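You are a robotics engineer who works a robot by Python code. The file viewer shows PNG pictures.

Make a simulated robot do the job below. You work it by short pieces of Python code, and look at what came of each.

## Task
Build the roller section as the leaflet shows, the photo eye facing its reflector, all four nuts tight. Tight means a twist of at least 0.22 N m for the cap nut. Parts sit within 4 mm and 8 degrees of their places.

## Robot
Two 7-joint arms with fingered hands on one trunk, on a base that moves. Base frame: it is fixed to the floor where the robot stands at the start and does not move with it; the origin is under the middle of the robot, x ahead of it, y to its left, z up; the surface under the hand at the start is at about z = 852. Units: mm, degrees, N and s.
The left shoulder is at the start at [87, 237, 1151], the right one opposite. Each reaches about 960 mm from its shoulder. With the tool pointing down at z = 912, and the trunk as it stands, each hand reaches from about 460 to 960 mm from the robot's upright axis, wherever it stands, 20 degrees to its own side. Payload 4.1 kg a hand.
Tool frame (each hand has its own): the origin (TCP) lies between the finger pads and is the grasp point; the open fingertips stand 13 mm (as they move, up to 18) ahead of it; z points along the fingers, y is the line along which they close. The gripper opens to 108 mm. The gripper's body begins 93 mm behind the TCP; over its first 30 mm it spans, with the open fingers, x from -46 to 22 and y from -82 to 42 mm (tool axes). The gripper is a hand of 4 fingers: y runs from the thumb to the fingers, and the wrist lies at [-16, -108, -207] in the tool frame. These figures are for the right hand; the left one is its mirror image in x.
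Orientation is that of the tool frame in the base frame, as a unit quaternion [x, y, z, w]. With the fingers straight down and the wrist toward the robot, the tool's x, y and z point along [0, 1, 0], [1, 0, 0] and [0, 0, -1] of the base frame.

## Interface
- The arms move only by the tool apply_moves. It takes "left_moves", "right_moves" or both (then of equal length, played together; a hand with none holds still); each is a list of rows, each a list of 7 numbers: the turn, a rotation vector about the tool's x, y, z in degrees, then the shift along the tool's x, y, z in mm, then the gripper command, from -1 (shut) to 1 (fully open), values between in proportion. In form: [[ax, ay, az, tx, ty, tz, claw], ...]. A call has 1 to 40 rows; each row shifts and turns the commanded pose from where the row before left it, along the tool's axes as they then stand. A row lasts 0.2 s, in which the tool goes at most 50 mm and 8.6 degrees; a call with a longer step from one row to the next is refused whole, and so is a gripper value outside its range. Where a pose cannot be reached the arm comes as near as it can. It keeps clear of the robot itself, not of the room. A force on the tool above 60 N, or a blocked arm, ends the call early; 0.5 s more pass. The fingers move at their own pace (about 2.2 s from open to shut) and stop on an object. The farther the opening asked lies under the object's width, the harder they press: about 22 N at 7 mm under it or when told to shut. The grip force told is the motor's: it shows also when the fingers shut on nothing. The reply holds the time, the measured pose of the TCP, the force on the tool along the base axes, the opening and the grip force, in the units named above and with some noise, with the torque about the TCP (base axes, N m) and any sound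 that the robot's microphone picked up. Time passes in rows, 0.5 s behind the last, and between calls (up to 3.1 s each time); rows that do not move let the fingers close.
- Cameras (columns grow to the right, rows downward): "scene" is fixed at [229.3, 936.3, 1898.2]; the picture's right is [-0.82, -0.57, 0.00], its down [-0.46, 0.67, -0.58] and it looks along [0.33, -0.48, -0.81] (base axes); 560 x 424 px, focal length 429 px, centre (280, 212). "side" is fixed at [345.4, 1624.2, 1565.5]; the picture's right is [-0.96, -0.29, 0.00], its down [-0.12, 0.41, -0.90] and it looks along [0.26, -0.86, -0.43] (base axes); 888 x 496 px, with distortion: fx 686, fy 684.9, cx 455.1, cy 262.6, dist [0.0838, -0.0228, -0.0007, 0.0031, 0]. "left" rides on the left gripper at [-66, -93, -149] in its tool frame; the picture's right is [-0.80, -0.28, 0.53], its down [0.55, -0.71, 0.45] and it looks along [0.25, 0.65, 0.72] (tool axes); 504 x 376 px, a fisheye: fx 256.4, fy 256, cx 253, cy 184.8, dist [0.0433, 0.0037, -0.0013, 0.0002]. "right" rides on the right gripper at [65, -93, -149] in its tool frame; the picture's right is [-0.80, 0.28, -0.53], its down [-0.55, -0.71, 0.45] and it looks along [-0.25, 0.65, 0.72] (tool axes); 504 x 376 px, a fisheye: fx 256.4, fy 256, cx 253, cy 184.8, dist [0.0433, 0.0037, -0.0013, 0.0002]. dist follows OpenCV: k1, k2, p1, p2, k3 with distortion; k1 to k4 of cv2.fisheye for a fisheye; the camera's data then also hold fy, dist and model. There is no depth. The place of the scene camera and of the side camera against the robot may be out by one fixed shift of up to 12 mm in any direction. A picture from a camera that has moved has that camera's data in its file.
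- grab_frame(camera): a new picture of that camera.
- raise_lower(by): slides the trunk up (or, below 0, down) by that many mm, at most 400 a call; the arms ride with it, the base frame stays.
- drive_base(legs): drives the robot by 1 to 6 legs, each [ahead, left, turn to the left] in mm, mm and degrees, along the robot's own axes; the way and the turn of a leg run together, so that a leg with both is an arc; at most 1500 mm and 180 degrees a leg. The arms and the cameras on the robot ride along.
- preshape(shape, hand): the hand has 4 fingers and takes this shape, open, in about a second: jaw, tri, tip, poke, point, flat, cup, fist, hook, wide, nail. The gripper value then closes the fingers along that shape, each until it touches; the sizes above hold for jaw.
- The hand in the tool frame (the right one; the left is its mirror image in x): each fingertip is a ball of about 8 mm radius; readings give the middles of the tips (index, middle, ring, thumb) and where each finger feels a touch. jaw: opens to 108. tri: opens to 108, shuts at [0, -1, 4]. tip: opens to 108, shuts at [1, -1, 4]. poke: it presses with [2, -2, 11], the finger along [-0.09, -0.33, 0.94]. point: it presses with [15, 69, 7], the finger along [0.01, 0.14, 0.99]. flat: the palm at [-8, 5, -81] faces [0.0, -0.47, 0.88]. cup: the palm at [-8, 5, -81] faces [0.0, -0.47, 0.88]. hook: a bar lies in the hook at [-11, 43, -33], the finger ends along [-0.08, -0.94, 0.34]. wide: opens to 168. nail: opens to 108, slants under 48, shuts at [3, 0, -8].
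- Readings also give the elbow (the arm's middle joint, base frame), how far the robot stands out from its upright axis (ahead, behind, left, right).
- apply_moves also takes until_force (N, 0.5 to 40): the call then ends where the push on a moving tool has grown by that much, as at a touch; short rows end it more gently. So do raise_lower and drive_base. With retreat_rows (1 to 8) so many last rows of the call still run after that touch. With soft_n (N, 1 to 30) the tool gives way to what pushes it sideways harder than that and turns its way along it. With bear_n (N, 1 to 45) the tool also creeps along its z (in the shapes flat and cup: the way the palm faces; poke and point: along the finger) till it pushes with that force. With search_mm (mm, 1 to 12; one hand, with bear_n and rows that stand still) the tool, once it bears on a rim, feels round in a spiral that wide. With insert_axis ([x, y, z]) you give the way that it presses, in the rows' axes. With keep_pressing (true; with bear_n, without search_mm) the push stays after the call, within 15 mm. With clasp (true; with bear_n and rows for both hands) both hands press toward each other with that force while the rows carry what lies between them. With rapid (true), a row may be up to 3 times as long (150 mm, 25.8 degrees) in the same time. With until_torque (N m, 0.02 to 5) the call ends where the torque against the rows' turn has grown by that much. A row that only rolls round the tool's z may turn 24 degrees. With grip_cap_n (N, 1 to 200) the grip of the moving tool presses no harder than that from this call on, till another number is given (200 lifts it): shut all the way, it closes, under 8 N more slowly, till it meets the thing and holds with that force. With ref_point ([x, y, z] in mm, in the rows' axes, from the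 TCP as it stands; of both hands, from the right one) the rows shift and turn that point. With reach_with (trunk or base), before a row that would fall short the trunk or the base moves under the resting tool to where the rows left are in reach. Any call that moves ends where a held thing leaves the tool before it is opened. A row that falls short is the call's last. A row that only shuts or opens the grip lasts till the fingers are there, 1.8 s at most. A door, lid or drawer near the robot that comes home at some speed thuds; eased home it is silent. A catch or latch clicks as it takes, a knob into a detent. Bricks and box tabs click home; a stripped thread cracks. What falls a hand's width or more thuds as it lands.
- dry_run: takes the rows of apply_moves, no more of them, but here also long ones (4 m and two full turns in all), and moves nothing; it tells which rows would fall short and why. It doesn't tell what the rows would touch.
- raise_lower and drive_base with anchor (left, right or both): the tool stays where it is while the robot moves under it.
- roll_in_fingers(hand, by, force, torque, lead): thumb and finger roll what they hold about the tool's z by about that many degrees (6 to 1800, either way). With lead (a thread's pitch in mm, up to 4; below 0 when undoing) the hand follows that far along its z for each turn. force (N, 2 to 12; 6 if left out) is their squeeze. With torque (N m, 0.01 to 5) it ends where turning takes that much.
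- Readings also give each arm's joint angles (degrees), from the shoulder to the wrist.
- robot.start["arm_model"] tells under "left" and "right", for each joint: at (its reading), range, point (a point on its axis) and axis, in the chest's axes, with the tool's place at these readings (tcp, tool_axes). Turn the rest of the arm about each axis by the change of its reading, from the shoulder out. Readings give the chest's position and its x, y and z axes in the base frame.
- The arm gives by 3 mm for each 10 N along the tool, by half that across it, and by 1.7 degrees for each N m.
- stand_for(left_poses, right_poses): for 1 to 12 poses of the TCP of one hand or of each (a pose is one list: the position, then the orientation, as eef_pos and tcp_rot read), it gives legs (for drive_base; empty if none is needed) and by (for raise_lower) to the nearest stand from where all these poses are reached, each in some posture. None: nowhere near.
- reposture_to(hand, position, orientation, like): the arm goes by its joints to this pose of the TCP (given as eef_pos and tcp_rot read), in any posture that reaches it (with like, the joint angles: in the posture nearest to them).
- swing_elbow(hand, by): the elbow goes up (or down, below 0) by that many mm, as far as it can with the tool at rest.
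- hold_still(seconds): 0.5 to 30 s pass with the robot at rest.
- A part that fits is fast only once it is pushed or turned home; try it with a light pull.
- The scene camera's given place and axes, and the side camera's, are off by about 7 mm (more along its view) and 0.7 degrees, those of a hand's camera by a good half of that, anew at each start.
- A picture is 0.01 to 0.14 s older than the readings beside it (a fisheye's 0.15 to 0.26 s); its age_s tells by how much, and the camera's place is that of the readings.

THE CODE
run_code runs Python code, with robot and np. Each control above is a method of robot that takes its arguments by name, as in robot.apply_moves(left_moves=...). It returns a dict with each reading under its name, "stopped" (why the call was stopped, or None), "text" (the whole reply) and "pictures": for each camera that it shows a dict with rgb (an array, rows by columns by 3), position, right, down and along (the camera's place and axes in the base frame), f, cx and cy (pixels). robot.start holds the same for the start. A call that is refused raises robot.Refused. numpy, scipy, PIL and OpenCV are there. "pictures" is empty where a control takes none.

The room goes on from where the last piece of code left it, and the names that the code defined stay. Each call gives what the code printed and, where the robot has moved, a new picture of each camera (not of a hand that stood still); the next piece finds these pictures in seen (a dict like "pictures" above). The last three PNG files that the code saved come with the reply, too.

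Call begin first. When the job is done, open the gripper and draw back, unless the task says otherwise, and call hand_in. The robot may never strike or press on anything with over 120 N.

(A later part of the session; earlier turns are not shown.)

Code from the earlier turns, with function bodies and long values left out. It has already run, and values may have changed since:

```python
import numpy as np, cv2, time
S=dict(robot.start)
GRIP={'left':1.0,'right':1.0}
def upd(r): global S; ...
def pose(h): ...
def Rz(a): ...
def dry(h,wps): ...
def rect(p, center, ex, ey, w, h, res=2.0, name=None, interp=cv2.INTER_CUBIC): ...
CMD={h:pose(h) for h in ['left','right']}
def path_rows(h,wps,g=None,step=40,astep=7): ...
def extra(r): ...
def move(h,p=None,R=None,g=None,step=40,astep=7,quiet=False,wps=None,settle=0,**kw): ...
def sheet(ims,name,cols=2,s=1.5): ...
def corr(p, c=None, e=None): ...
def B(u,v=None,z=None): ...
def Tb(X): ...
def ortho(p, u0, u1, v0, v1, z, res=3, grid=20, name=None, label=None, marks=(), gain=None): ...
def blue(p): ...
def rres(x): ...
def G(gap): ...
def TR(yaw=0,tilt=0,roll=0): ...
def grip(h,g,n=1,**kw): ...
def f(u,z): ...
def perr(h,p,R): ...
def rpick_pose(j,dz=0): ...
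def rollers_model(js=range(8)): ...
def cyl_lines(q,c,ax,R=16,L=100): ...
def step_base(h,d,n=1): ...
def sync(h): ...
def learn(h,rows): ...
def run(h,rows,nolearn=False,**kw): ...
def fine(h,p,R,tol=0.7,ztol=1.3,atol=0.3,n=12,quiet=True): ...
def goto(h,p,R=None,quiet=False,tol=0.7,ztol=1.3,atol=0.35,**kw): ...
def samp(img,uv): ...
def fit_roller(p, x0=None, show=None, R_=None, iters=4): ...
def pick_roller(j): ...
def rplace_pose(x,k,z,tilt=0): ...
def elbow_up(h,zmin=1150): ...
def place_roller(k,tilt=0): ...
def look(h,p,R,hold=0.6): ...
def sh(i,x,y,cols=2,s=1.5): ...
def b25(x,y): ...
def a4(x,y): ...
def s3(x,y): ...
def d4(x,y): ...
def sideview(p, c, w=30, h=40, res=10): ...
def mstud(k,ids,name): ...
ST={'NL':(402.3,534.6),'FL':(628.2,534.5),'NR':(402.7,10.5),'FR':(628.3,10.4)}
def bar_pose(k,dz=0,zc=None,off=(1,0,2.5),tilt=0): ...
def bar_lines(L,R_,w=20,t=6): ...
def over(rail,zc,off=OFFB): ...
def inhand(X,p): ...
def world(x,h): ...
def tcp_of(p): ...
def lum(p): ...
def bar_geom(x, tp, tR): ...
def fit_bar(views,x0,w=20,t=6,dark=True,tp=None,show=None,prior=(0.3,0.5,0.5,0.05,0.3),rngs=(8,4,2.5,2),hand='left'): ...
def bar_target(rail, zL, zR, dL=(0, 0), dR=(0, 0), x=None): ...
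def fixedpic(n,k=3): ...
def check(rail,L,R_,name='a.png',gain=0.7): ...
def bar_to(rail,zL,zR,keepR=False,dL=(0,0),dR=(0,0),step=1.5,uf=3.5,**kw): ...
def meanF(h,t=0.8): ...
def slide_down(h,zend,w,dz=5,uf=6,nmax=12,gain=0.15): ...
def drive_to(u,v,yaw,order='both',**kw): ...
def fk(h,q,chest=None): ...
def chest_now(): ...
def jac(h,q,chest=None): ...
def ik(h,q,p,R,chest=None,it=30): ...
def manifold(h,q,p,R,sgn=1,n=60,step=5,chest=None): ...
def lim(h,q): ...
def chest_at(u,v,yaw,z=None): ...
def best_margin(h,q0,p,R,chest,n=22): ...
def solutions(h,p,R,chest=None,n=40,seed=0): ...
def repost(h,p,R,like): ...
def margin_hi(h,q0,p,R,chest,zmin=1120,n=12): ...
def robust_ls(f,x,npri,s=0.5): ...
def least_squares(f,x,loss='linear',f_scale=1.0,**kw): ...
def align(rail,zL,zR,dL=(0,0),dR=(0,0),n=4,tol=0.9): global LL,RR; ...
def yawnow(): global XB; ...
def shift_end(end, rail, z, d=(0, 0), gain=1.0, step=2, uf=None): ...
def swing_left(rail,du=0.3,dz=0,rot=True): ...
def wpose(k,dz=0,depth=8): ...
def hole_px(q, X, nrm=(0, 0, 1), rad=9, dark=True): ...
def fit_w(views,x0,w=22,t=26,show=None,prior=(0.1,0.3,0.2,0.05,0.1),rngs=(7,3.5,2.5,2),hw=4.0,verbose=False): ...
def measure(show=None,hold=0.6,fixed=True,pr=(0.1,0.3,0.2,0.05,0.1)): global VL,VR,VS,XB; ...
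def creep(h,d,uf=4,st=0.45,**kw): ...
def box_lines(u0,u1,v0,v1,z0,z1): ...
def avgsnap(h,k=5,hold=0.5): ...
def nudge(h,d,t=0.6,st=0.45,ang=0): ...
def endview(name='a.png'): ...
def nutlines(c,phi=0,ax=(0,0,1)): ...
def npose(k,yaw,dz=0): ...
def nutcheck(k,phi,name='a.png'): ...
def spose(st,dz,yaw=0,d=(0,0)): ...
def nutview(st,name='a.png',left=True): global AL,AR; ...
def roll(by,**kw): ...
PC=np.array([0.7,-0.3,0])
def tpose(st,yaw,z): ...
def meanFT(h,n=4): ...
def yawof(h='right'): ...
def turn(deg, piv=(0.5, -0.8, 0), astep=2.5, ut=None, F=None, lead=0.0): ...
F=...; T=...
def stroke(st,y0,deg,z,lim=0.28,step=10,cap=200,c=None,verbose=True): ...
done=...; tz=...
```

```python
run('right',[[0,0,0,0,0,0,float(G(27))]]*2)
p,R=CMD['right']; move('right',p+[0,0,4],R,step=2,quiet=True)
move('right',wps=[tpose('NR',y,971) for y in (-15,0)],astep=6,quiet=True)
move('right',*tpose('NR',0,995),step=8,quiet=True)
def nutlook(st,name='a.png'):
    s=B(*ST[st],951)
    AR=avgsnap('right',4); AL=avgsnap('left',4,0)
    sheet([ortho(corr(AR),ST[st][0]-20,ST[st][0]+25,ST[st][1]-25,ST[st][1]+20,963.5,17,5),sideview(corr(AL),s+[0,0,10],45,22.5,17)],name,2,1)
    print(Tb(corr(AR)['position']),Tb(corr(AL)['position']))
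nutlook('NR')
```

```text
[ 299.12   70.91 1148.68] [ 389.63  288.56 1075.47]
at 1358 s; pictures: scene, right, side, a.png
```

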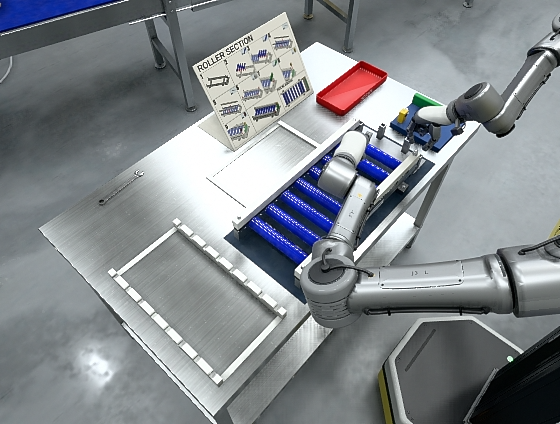

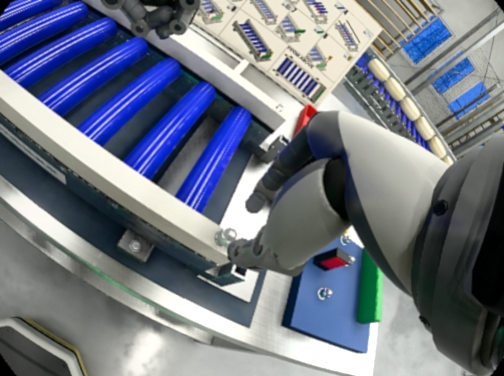

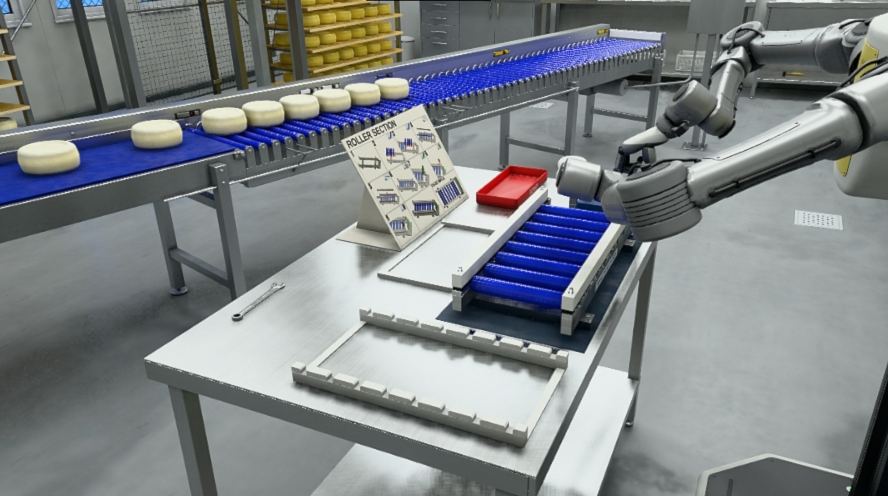

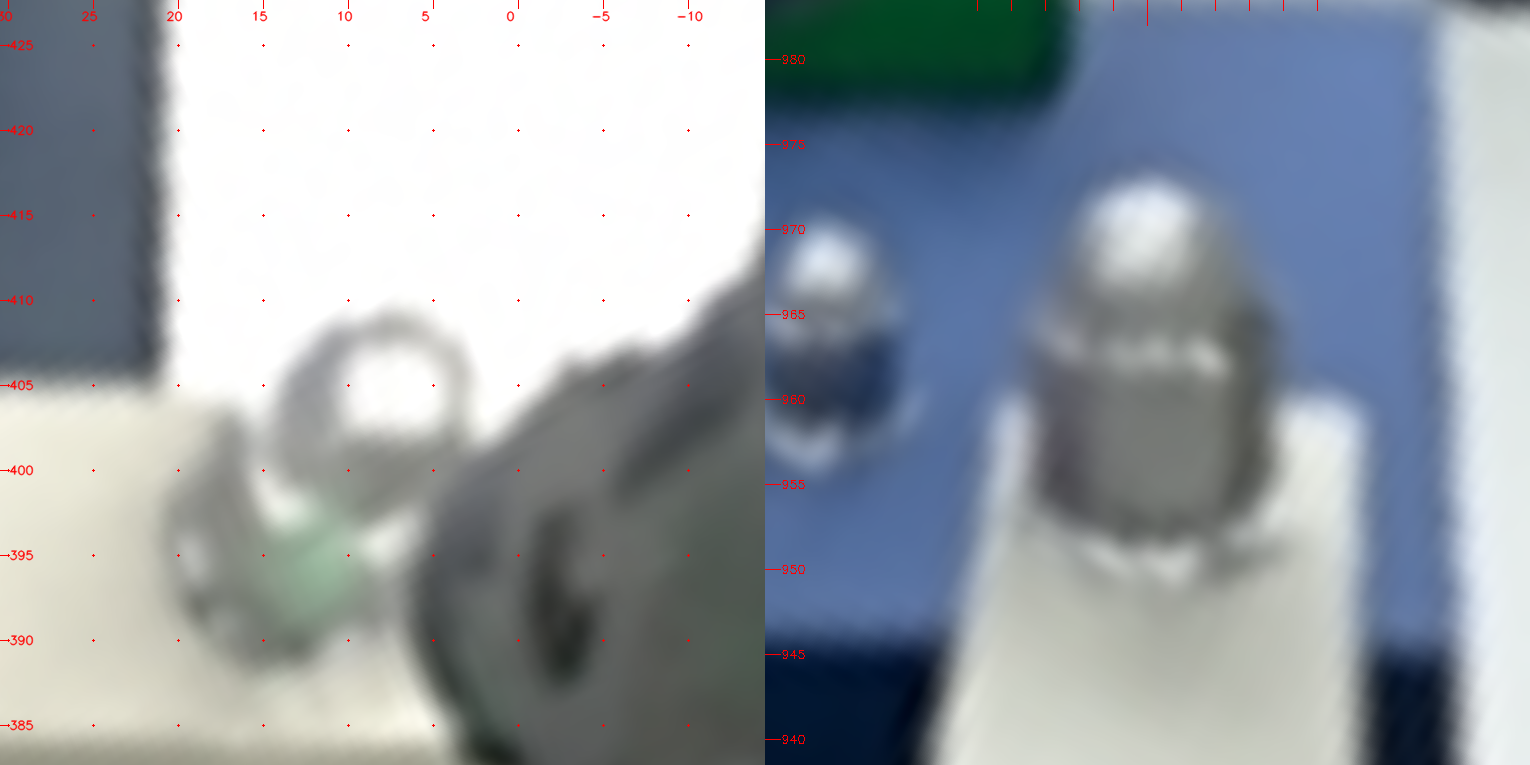

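```python
def tighten(st,y0,z,c=None,lim=0.3,maxdeg=40,step=3,cap=200,push=0):
    c=np.array(ST[st] if c is None else c)
    def tp(y,zz): R=TR(y,0); return B(*c,zz)-R.apply([0.5,-0.8,0]),R
    if S['right_finger_gap']<20: run('right',[[0,0,0,0,0,0,float(G(27))]]*2)
    ya=yawof(); n=max(1,int(abs(y0-ya)/15)); zc=max(z+2,pose('right')[0][2])
    move('right',wps=[tp(y,zc) for y in np.linspace(ya,y0,n+1)[1:]],astep=7,quiet=True)
    goto('right',*tp(y0,z),step=5,tol=0.8,ztol=0.6,quiet=True)
    F0,T0=meanFT('right',6)
    run('right',[[0,0,0,0,0,0,-1.]]*2,grip_cap_n=cap)
    F,T=meanFT('right',2); print('grip',round(yawof(),1),Tb(pose('right')[0]),'F',Tb(F),'T0',T0[2].round(3),S['right_finger_gap'],S['right_grip_force'],S['right_touch'][::3],S['right_joint angles'])
    done=0; tz=0; best=0
    while done<maxdeg-0.1:
        r=turn(step,ut=0.5,F=F,astep=1.5); done+=step; F,T=meanFT('right',4); tz=T[2]-T0[2]; best=max(best,tz)
        print('  ',round(yawof(),1),round(pose('right')[0][2],1),'F',Tb(F),'Tz',round(tz,3),S['right_finger_gap'],S['right_touch'][::3],r['stopped'] or '',extra(r))
        if r['stopped'] or tz>lim or S['right_finger_gap']<1: break
    return best,done
tighten('NR',38,967,c=(402.6,9.4),maxdeg=30)
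nutview('NR','b.png')
```

```text
grip 37.7 [403.27   9.42 967.2 ] F [ 0.58 -0.57 -0.43] T0 -0.008 9.3 21.7 [[1.1, 7.2, 3.7], [0.1, -6.4, 2.3]] [63.2, 70.6, -95.5, 130.2, 24.9, -40.5, 66.1]
   35.2 967.1 F [-0.96 -0.38  0.15] Tz 0.001 9.1 [[1.0, 7.5, 4.1], [1.1, -6.0, 2.3]]  
   31.9 967.2 F [0.89 1.62 0.1 ] Tz 0.008 9.3 [[0.7, 6.8, 4.0], [0.8, -5.8, 3.1]]  
   28.9 967.5 F [ 2.49 -0.01 -0.53] Tz 0.033 9.2 [[0.8, 6.0, 3.6], [1.2, -6.0, 3.1]]  
   25.9 969.3 F [-1.86 -0.66 -0.13] Tz 0.008 9.1 [[0.9, 6.1, 3.8], [1.5, -6.7, 3.7]]  
   22.9 969.3 F [0.26 1.49 0.01] Tz 0.038 9.1 [[0.4, 5.5, 3.6], [1.3, -6.7, 3.4]]  
   20.1 969.3 F [ 2.   -0.39  0.01] Tz 0.021 9.1 [[1.4, 6.2, 4.1], [1.0, -6.7, 3.2]]  
   16.8 969.6 F [ 0.54  1.13 -0.01] Tz 0.003 8.1 [[1.6, 7.5, 3.6], [0.6, -5.8, 3.8]]  
   14.2 969.6 F [-0.7  -0.61  0.04] Tz 0.038 7.9 [[2.6, 4.9, 4.4], [0.8, -7.2, 1.9]]  
   10.8 969.3 F [-1.28 -3.02 -0.08] Tz 0.026 8.0 [[2.2, 6.1, 4.4], [0.7, -6.9, 3.0]]  
   8.0 967.2 F [-2.   -0.74 -0.02] Tz 0.026 8.0 [[2.3, 5.5, 4.2], [0.9, -6.3, 3.0]]  
nut [404.02   9.54 953.2 ] stud (402.7, 10.5) [[1.9, 11.3, 4.3], [1.1, -12.0, 3.1]] [[1.8, 5.6, 3.8], [1.3, -7.3, 2.9]]
at 1400 s; pictures: scene, right, side, b.png
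```

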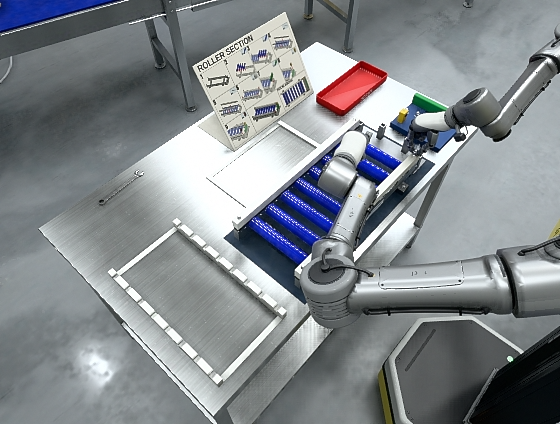

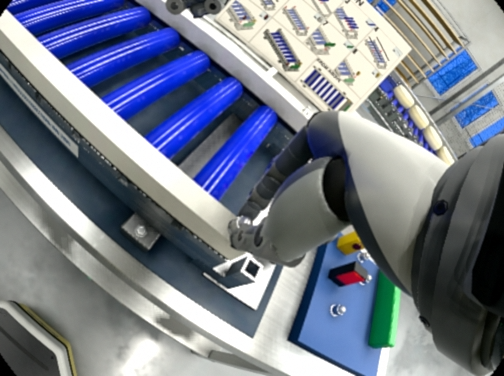

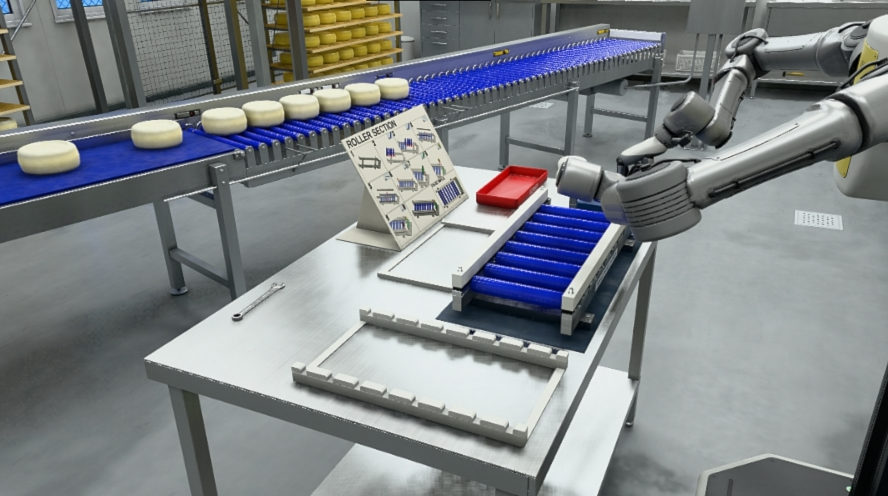

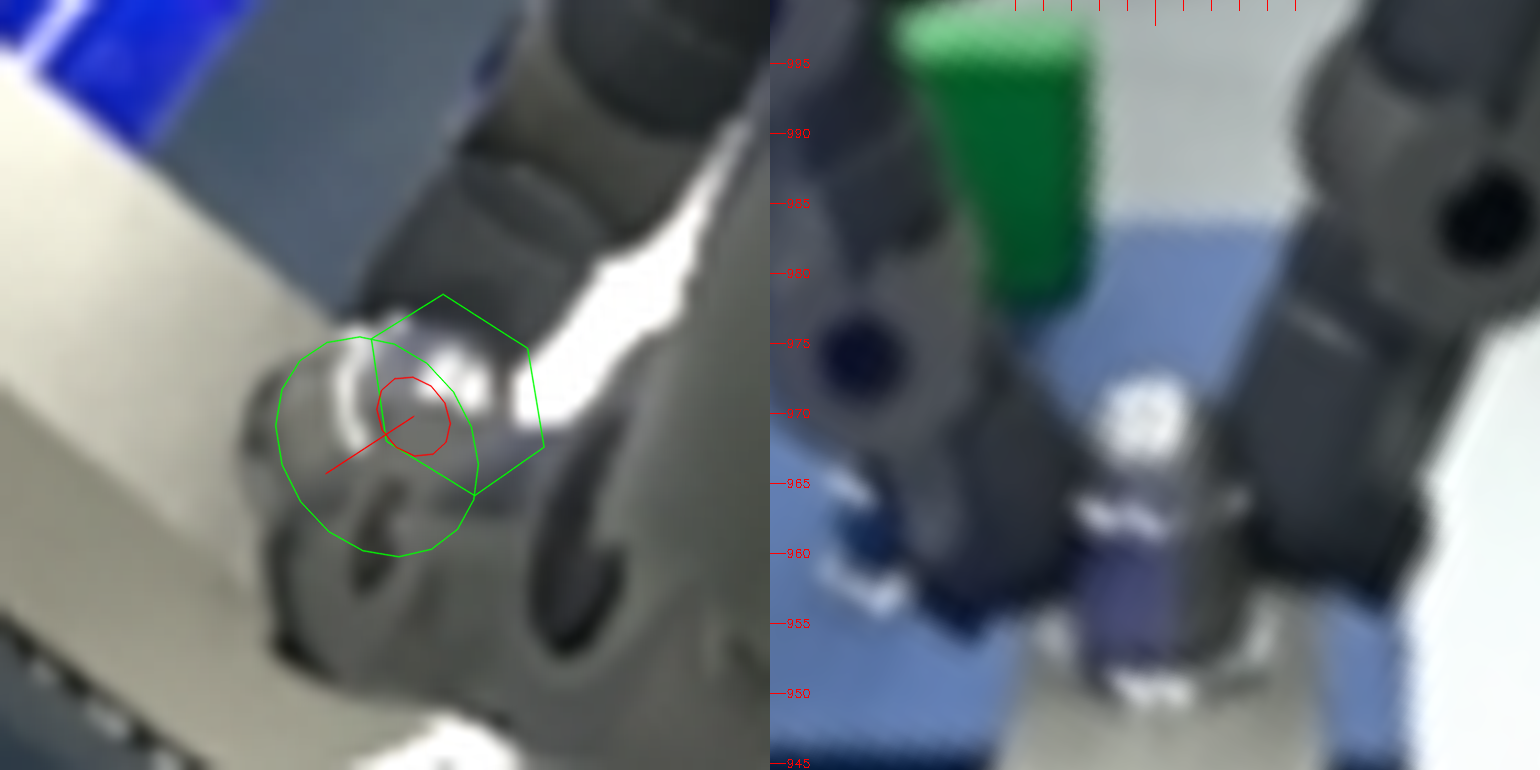

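```python
def tighten(st,y0,z,c=None,lim=0.3,maxdeg=60,step=10,cap=200,fstep=2.5):
    c=np.array(ST[st] if c is None else c)
    def tp(y,zz): R=TR(y,0); return B(*c,zz)-R.apply([0.5,-0.8,0]),R
    if S['right_finger_gap']<20: run('right',[[0,0,0,0,0,0,float(G(27))]]*2)
    ya=yawof(); n=max(1,int(abs(y0-ya)/15)); zc=max(z+1.5,pose('right')[0][2])
    move('right',wps=[tp(y,zc) for y in np.linspace(ya,y0,n+1)[1:]],astep=7,quiet=True)
    goto('right',*tp(y0,z),step=5,tol=0.8,ztol=0.6,quiet=True)
    F0,T0=meanFT('right',6)
    run('right',[[0,0,0,0,0,0,-1.]]*2,grip_cap_n=cap)
    F,T=meanFT('right',2); print('grip',round(yawof(),1),Tb(pose('right')[0]),'F',Tb(F),'T0',T0[2].round(3),S['right_finger_gap'],S['right_grip_force'],S['right_touch'][::3],S['right_joint angles'])
    done=0; tz=0; best=0
    while done<maxdeg-0.1:
        s=min(step if tz<0.08 else fstep,maxdeg-done)
        r=turn(s,ut=0.4,F=F,astep=2.0); done+=s; F,T=meanFT('right',3 if tz<0.08 else 5); tz=T[2]-T0[2]; best=max(best,tz)
        print('  ',round(yawof(),1),round(pose('right')[0][2],1),'F',Tb(F),'Tz',round(tz,3),S['right_finger_gap'],S['right_touch'][::3],r['stopped'] or '',extra(r))
        if r['stopped'] or tz>lim or S['right_finger_gap']<1: break
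    return best,done
for k in range(3):
    best,done=tighten('NR',68,966.6,c=(402.6,9.6))
    if best>0.1 or done<59: break
nutview('NR','b.png')
```

```text
grip 68.2 [404.46  11.09 965.8 ] F [ 1.    2.27 -0.04] T0 0.005 8.0 21.9 [[1.2, 5.3, 4.2], [0.4, -8.7, 3.1]] [85.3, 68.7, -118.4, 124.2, 51.4, -12.9, 26.8]
   57.8 965.9 F [ 0.95  1.67 -0.22] Tz 0.035 7.2 [[1.1, 6.3, 4.8], [1.4, -7.9, 1.6]]  
   48.0 965.9 F [ 0.78  1.18 -0.13] Tz 0.022 7.2 [[1.4, 4.7, 4.0], [1.2, -7.9, 2.1]]  
   38.4 965.4 F [ 1.52  0.81 -0.06] Tz 0.048 7.2 [[0.6, 6.3, 3.9], [0.9, -7.8, 2.3]]  
   28.2 965.4 F [ 2.7  -0.61 -0.26] Tz 0.068 7.2 [[1.3, 5.5, 3.8], [1.0, -8.1, 1.7]]  
   17.8 965.3 F [ 1.77  0.53 -0.31] Tz 0.048 7.5 [[0.4, 4.3, 3.8], [1.2, -8.3, 2.4]]  
   8.3 966.5 F [ 3.11 -0.26  0.05] Tz 0.055 7.5 [[-0.6, 6.0, 4.1], [0.8, -8.6, 1.6]]  
grip 68.3 [403.15   9.6  966.3 ] F [2.   0.48 0.61] T0 -0.008 6.5 22.4 [[0.9, 7.2, 5.2], [0.7, -7.6, 3.0]] [84.1, 69.2, -116.6, 124.7, 52.2, -14.1, 25.4]
   58.1 967.2 F [0.81 1.54 0.12] Tz 0.095 6.4 [[1.0, 7.2, 4.9], [2.2, -6.7, 3.2]]  
   55.5 967.2 F [ 0.99  1.66 -0.05] Tz 0.078 6.4 [[0.7, 7.6, 5.8], [2.3, -7.4, 2.6]]  
   45.7 967.1 F [0.68 1.32 0.07] Tz 0.098 6.5 [[0.7, 5.9, 5.1], [2.4, -7.3, 2.5]]  
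   43.2 967.1 F [-0.74 -0.44 -0.12] Tz 0.102 6.2 [[0.8, 5.5, 3.9], [2.5, -6.8, 2.6]]  
   40.6 967.1 F [ 1.2   0.31 -0.09] Tz 0.126 6.3 [[0.7, 6.6, 3.7], [2.0, -6.6, 2.9]]  
   38.4 967.1 F [-1.24 -0.83 -0.18] Tz 0.114 5.8 [[0.4, 5.2, 3.9], [2.0, -7.3, 3.7]]  
   35.6 967.1 F [ 0.24  0.89 -0.35] Tz 0.1 6.3 [[1.1, 6.7, 5.1], [1.2, -7.3, 3.2]]  
   33.3 967.1 F [ 0.4   0.92 -0.17] Tz 0.096 6.1 [[1.6, 5.8, 4.2], [2.3, -6.8, 3.0]]  
   30.7 967.1 F [0.17 0.54 0.01] Tz 0.134 6.2 [[0.8, 6.7, 4.8], [2.2, -7.0, 2.5]]  
   28.5 967.1 F [-1.61 -0.71  0.15] Tz 0.14 6.4 [[1.5, 5.9, 5.2], [2.4, -7.6, 2.2]]  
   25.7 967.1 F [-1.58 -0.8   0.02] Tz 0.142 6.6 [[0.4, 5.9, 4.3], [1.4, -7.8, 3.1]]  
   23.4 967.0 F [ 1.83  0.88 -0.05] Tz 0.158 6.9 [[-0.4, 6.3, 4.5], [1.9, -7.0, 3.7]]  
   20.8 967.0 F [1.22 0.9  0.07] Tz 0.15 6.2 [[0.1, 6.3, 3.8], [2.6, -7.8, 2.5]]  
   18.5 967.0 F [-0.62 -0.55 -0.07] Tz 0.15 6.3 [[-0.7, 5.9, 4.0], [1.6, -8.1, 2.9]]  
   15.7 967.0 F [1.41 1.11 0.01] Tz 0.166 6.3 [[0.0, 6.5, 4.0], [1.8, -7.1, 2.9]]  
   13.5 967.0 F [1.39 0.93 0.01] Tz 0.162 6.3 [[-0.1, 6.2, 4.3], [1.6, -7.2, 2.6]]  
   10.9 967.0 F [-1.11 -0.94 -0.12] Tz 0.184 6.4 [[-0.4, 5.9, 4.8], [2.1, -8.3, 2.2]]  
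   8.3 967.0 F [1.13 1.62 0.04] Tz 0.204 6.4 [[-0.8, 6.2, 4.5], [1.4, -7.8, 2.4]]  
nut [402.79  11.34 953.  ] stud (402.7, 10.5) [[1.3, 10.1, 3.7], [-1.0, -13.0, 3.2]] [[-0.5, 5.8, 4.5], [2.0, -8.0, 2.5]]
at 1506 s; pictures: scene, side, b.png
```

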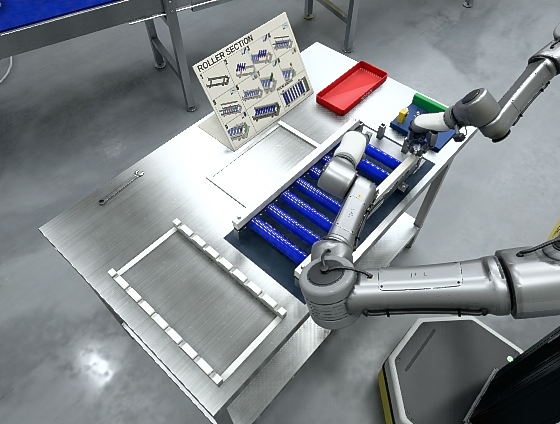

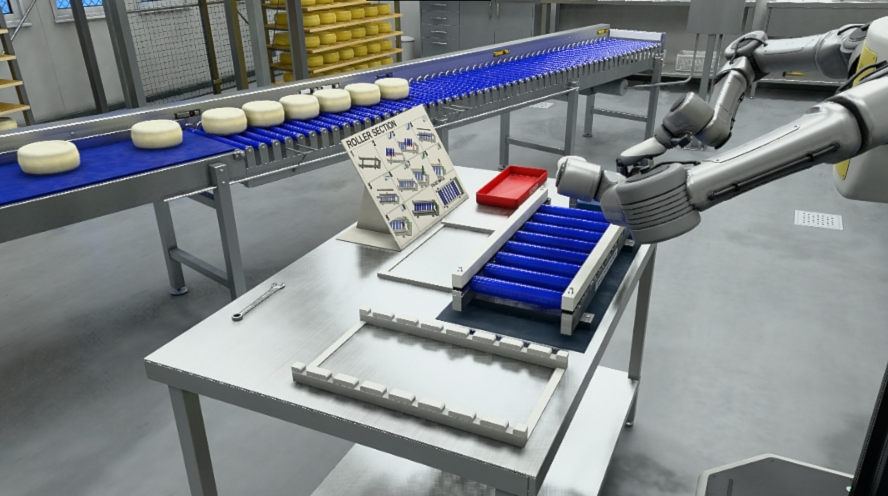

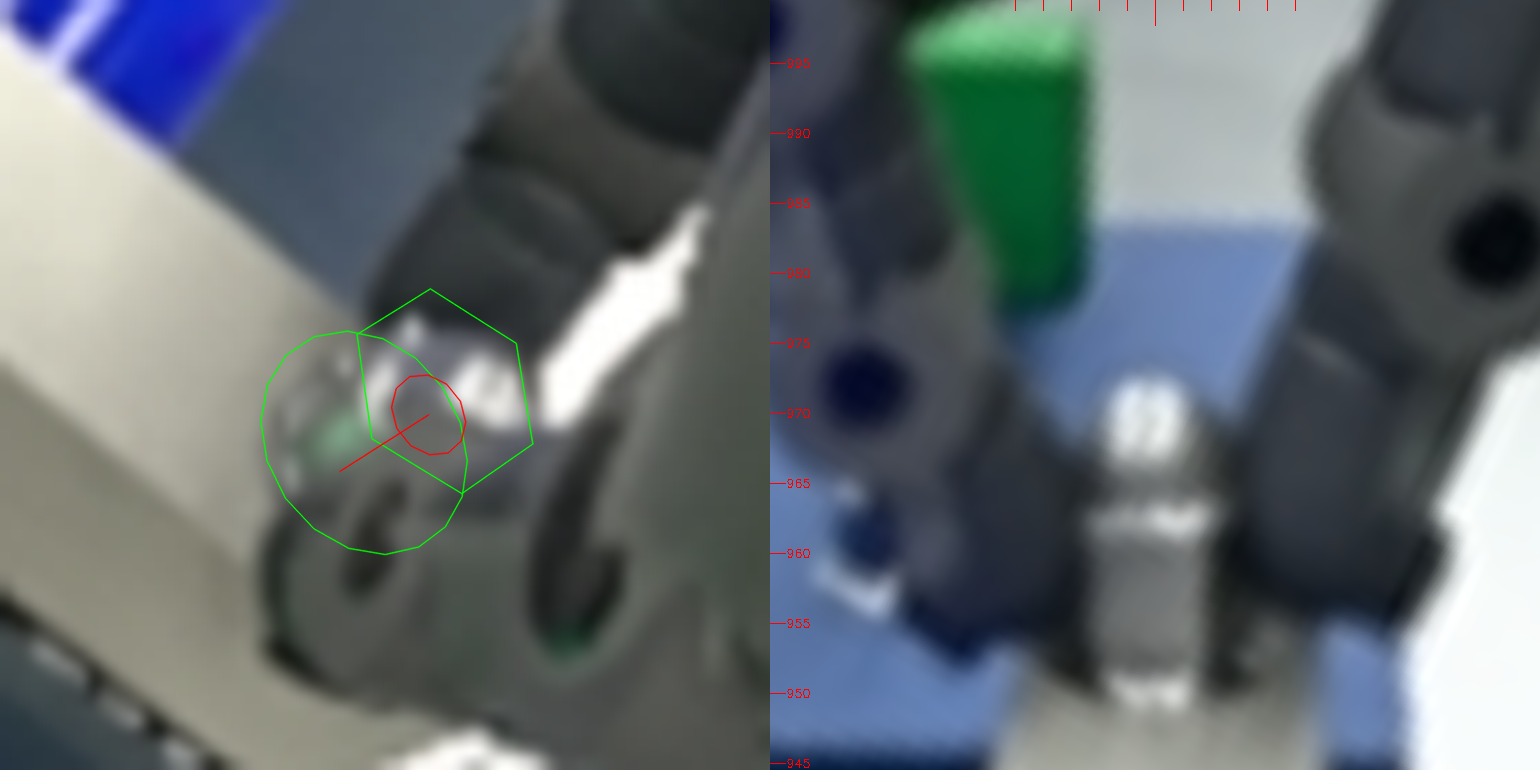

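```python
def more(T0,lim=0.29,maxdeg=40,s=2.5,n=5):
    F,T=meanFT('right',2); done=0; best=0
    while done<maxdeg:
        r=turn(s,ut=0.3,F=F,astep=1.5); done+=s; F,T=meanFT('right',n); tz=T[2]-T0; best=max(best,tz)
        print('  ',round(yawof(),1),round(pose('right')[0][2],1),'F',Tb(F),'Tz',round(tz,3),S['right_finger_gap'],S['right_touch'][::3],r['stopped'] or '',extra(r))
        if r['stopped'] or tz>lim or S['right_finger_gap']<1 or tz<best-0.06: break
    return best,done
more(-0.005,maxdeg=35)
nutview('NR','b.png')
```

```text
5.6 967.5 F [-0.4   2.57 -0.03] Tz 0.145 6.2 [[0.7, 6.1, 3.6], [1.2, -8.2, 3.6]]  
   3.1 967.6 F [-0.98  4.01  0.1 ] Tz 0.053 6.3 [[-1.7, 5.9, 4.1], [-0.6, -6.9, 2.7]]  
nut [403.31  13.25 953.6 ] stud (402.7, 10.5) [[1.3, 10.1, 3.7], [-1.0, -13.0, 3.2]] [[-1.5, 6.4, 4.2], [-0.3, -7.4, 3.4]]
at 1515 s; pictures: scene, right, side, b.png
```

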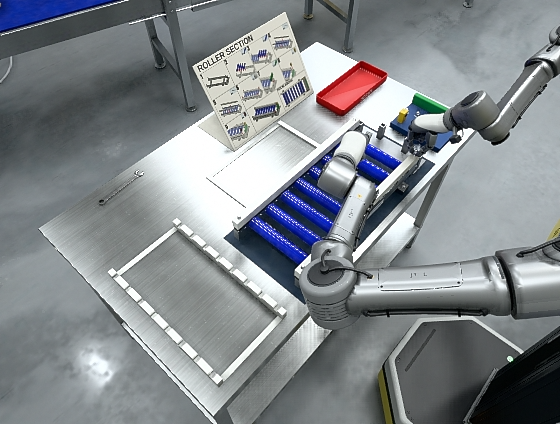

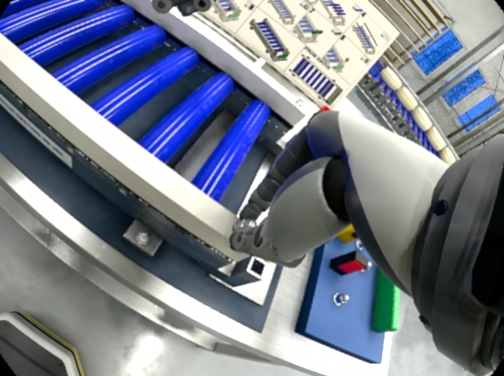

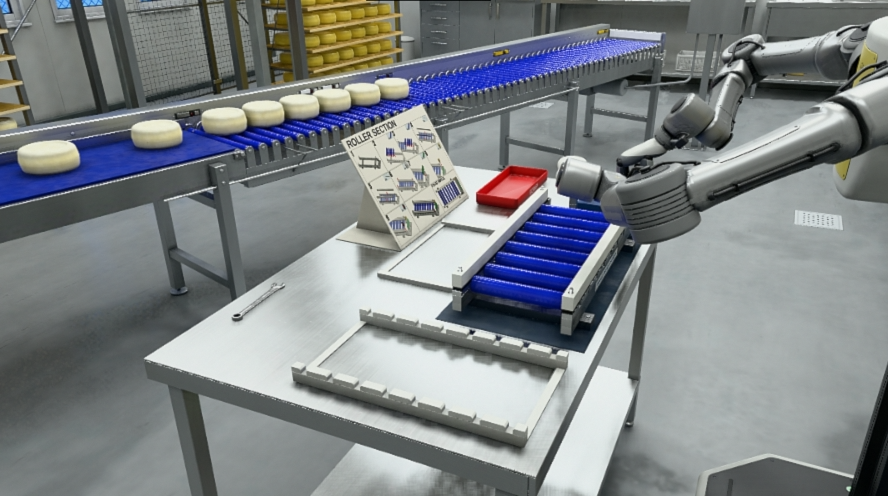

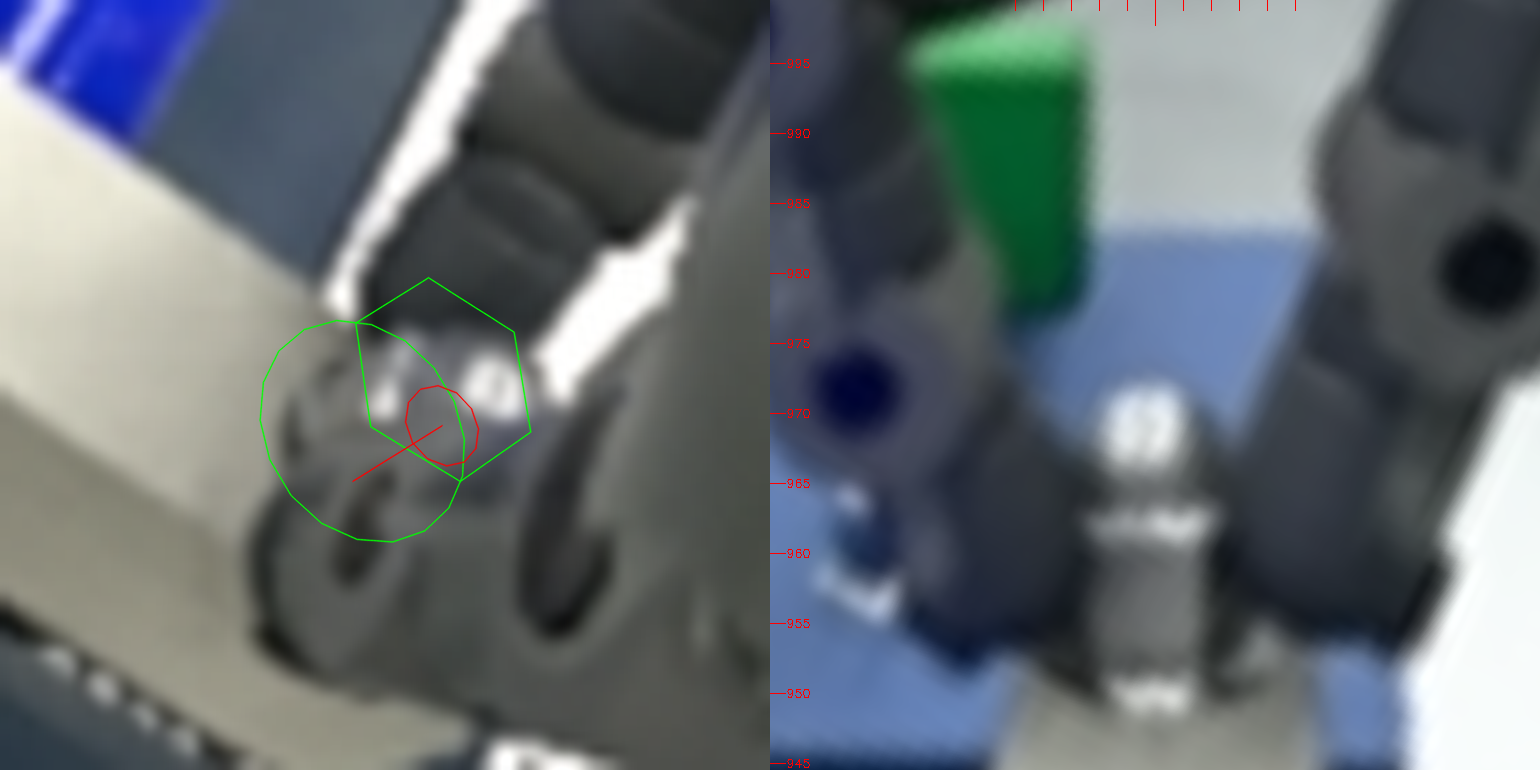

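```python
run('right',[[0,0,0,0,0,0,float(G(27))]]*2)
move('right',*tpose('NR',0,1010),step=8,quiet=True)
def profile(w=90,h=70,zc=-5,res=8):
    al=avgsnap('left',3); q=corr(al); pr,Rr=pose('right')
    im=rect(q,pr+Rr.apply([0,0,zc]),Rr.apply([0,-1,0]),Rr.apply([0,0,1]),w,h,res).copy()
    for y in range(-40,41,10):
        x=int((w/2-y)*res); cv2.putText(im,str(y),(x-10,15),0,0.4,(255,0,0),1)
        for z in range(-40,31,5): cv2.circle(im,(x,int((z-zc+h/2)*res)),1,(255,0,0),-1)
    for z in range(-35,31,5): cv2.putText(im,str(z),(2,int((z-zc+h/2)*res)+4),0,0.4,(255,0,0),1)
    return im
ims=[]
for shp in ('nail','tri'):
    r=upd(robot.preshape(shape=shp,hand='right')); GRIP['right']=1
    for gap in (13,3):
        run('right',[[0,0,0,0,0,0,float(G(gap))]]*2); print(shp,gap,S['right_finger_gap'],S['right_fingertips']); ims.append(profile())
sheet(ims,'a.png',2,1)
```

```text
nail 13 13.5 [[1.8, 14.0, -7.8], [-8.9, -3.8, -51.2], [-27.0, -8.4, -60.1], [1.8, -14.9, -9.1]]
nail 3 1.4 [[2.4, 9.4, -7.8], [-8.9, -3.8, -51.2], [-27.0, -8.4, -60.1], [2.1, -9.5, -7.9]]
tri 13 12.0 [[10.6, 14.1, 3.6], [-9.6, 13.8, 3.6], [-26.9, -6.7, -60.3], [-0.5, -14.5, 2.5]]
tri 3 3.6 [[10.6, 10.1, 3.9], [-9.2, 8.9, 4.1], [-26.6, -8.0, -60.3], [1.3, -10.2, 3.7]]
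at 1530 s; pictures: scene, right, side, a.png
```

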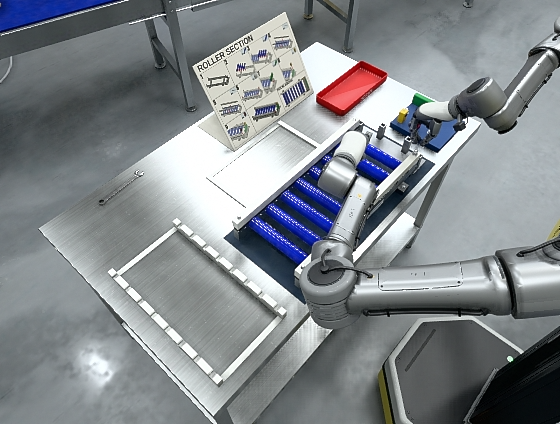

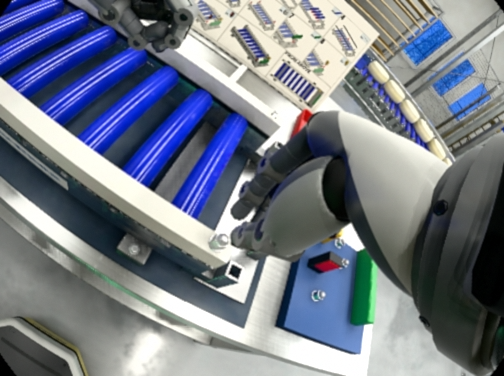

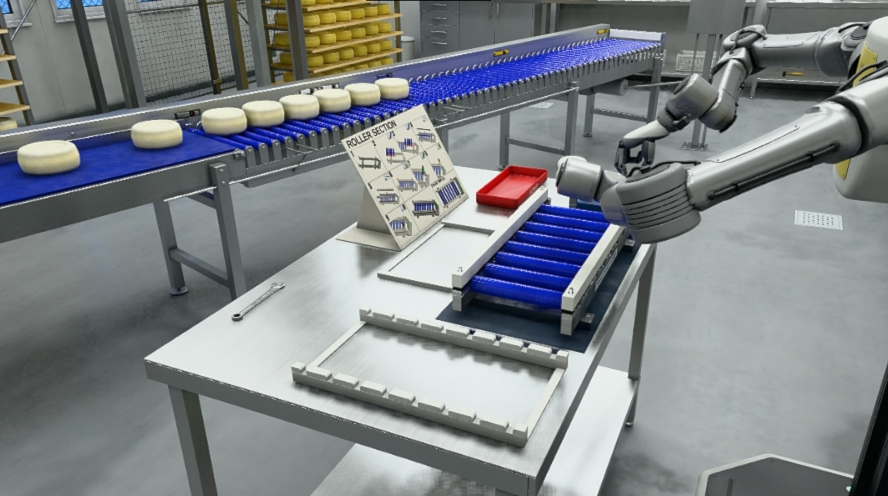

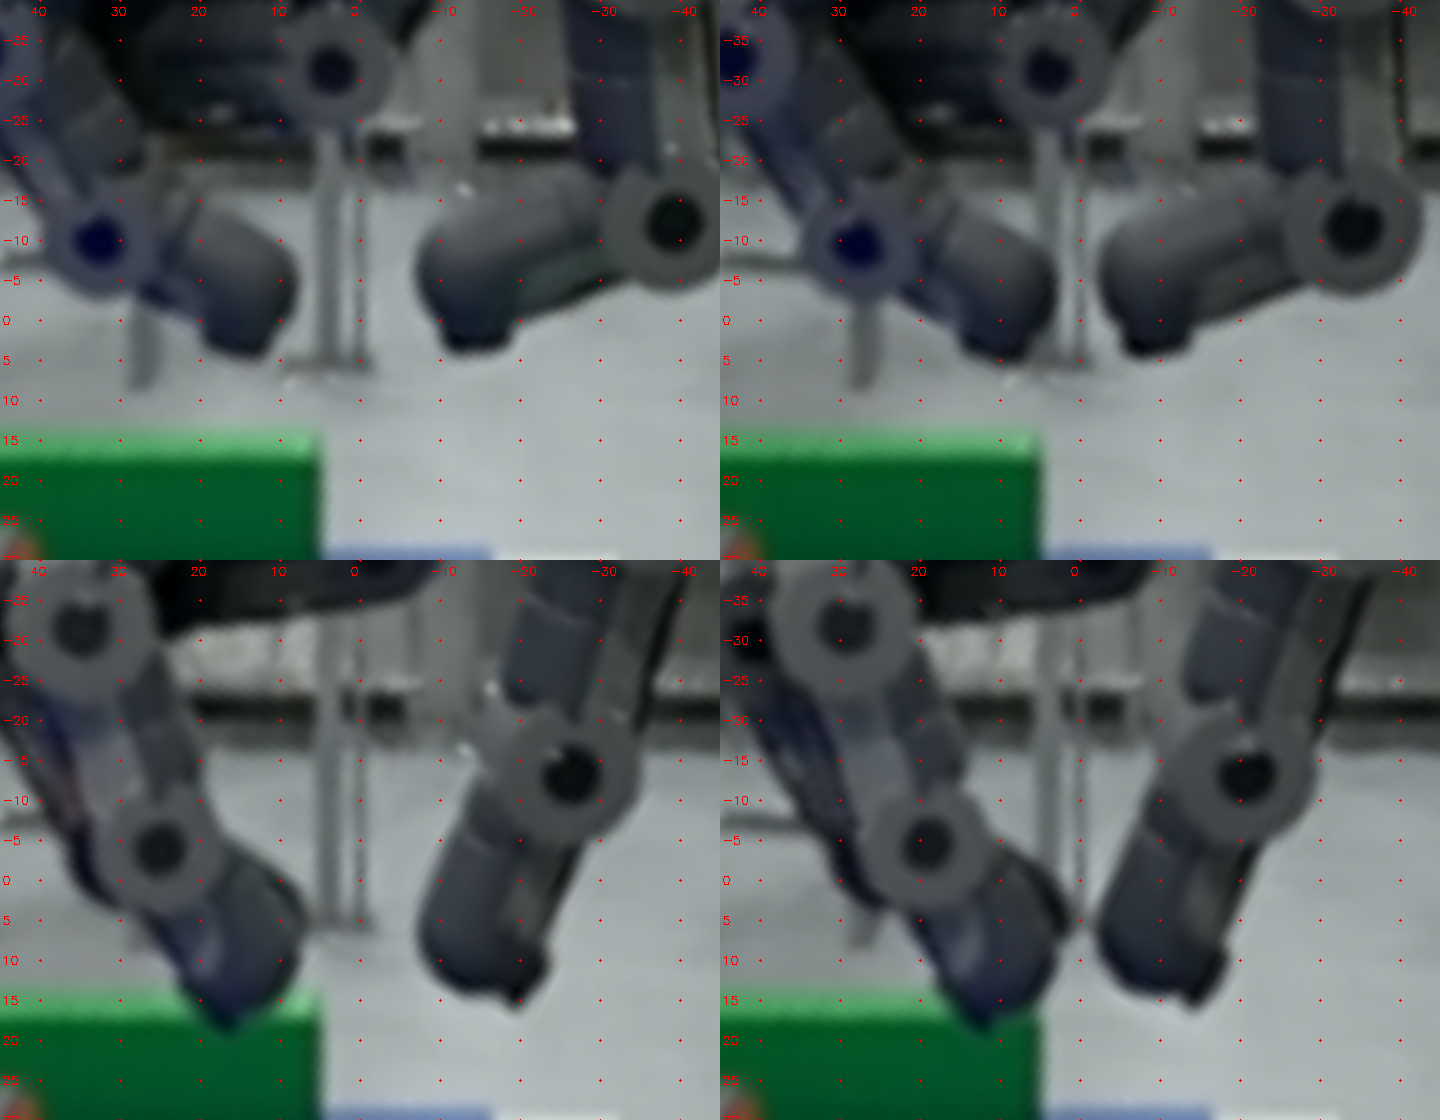

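```python
def tighten(st,y0,z,c=None,lim=0.3,maxdeg=60,step=5,cap=200,fstep=2.5,piv=(0.5,-0.8,0),og=27,ti=(0,3),lin=0.1):
    c=np.array(ST[st] if c is None else c)
    def tp(y,zz): R=TR(y,0); return B(*c,zz)-R.apply(piv),R
    if abs(S['right_finger_gap']-og)>5: run('right',[[0,0,0,0,0,0,float(G(og))]]*2)
    ya=yawof(); n=max(1,int(abs(y0-ya)/15)); zc=max(z+1.5,pose('right')[0][2])
    move('right',wps=[tp(y,zc) for y in np.linspace(ya,y0,n+1)[1:]],astep=7,quiet=True)
    if zc>z+6:
        goto('right',*tp(y0,z+5),step=8,tol=0.8,quiet=True)
        r=move('right',*tp(y0,z),step=1.5,until_force=4,quiet=True)
        if r['stopped']: return 0,0
    goto('right',*tp(y0,z),step=5,tol=0.8,ztol=0.6,quiet=True)
    F0,T0=meanFT('right',6)
    run('right',[[0,0,0,0,0,0,-1.]]*2,grip_cap_n=cap)
    F,T=meanFT('right',2); print('grip',round(yawof(),1),Tb(pose('right')[0]),'F',Tb(F),'T0',T0[2].round(3),S['right_finger_gap'],S['right_grip_force'],S['right_touch'],S['right_fingertips'])
    done=0; tz=0; best=0
    while done<maxdeg-0.1:
        s=min(step if tz<lin else fstep,maxdeg-done)
        r=turn(s,piv=piv,ut=0.4,F=F*0.6,astep=2.0); done+=s; F,T=meanFT('right',3 if tz<0.15 else 5); tz=T[2]-T0[2]; best=max(best,tz)
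        print('  ',round(yawof(),1),round(pose('right')[0][2],1),'F',Tb(F),'Tz',round(tz,3),S['right_finger_gap'],[S['right_touch'][i] for i in ti],r['stopped'] or '',extra(r))
        if r['stopped'] or tz>lim or (best>0.15 and tz<best-0.07): break
    return best,done
print(tighten('NR',70,966.6,c=(402.6,10.0),piv=(0.4,1.5,0),ti=(0,1,3),maxdeg=70))
nutview('NR','b.png')
```

```text
grip 70.0 [400.27   6.99 968.  ] F [ 1.1  -1.72  0.1 ] T0 0.0 3.5 22.1 [[6.1, 5.8, 3.4], [-5.8, 6.7, 7.4], None, [2.2, -4.0, 3.3]] [[11.6, 7.5, 3.8], [-10.5, 9.3, 4.7], [-27.2, -4.0, -71.7], [0.7, -9.4, 3.3]]
   65.1 966.6 F [-3.96 -2.62 -0.08] Tz 0.113 3.4 [[6.2, 5.5, 2.3], [-7.0, 7.4, 4.9], [0.0, -4.2, 2.8]]  
   62.2 967.2 F [-10.14  -3.89   0.74] Tz -0.013 0.0 [None, [-6.2, 4.1, -3.6], None]  
   57.5 967.8 F [-14.57  -5.57   4.7 ] Tz 0.03 0.0 [None, [-7.3, 1.1, -2.2], None]  
   52.7 969.1 F [-16.06  -4.37   4.16] Tz 0.057 0.0 [None, [-7.3, 1.1, -2.2], None]  
   47.8 969.2 F [-13.79  -3.36   3.38] Tz 0.043 0.0 [None, [-7.3, 1.1, -2.2], None]  
   42.7 969.1 F [-13.87  -2.45   2.9 ] Tz 0.043 0.0 [None, [-7.3, 1.1, -2.2], None]  
   37.5 968.3 F [-13.15  -4.31   2.78] Tz 0.04 0.0 [None, None, [3.1, 1.2, 2.1]]  
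   32.9 969.9 F [-12.82  -2.18   3.04] Tz 0.06 0.0 [None, None, [3.1, 1.2, 2.1]]  
   27.7 969.6 F [-13.21  -0.24   1.93] Tz 0.073 0.0 [None, None, [3.1, 1.2, 2.1]]  
   22.7 969.8 F [-12.4    0.01   3.12] Tz 0.09 0.0 [None, None, [3.1, 1.2, 2.1]]  
   17.6 971.3 F [-7.28  1.61  3.57] Tz 0.053 0.0 [None, None, [3.1, 1.2, 2.1]]  
   12.5 971.9 F [-7.49  2.76  4.24] Tz 0.047 0.0 [None, None, [3.1, 1.2, 2.1]]  
   7.5 972.6 F [-7.02  2.82  3.72] Tz 0.063 0.0 [None, None, [3.1, 1.2, 2.1]]  
   2.6 973.0 F [-5.94  3.68  2.66] Tz 0.053 0.0 [None, None, [3.1, 1.2, 2.1]]  
   -0.0 972.0 F [-5.    2.67  3.15] Tz 0.043 0.0 [None, None, [3.1, 1.2, 2.1]]  
(np.float64(0.11333333333333333), 70.0)
nut [392.04  11.38 958.  ] stud (402.7, 10.5) [[9.8, 1.7, 4.0], [2.3, -0.7, 1.8]] [None, [3.1, 1.2, 2.1]]
at 1585 s; pictures: scene, right, side, b.png
```

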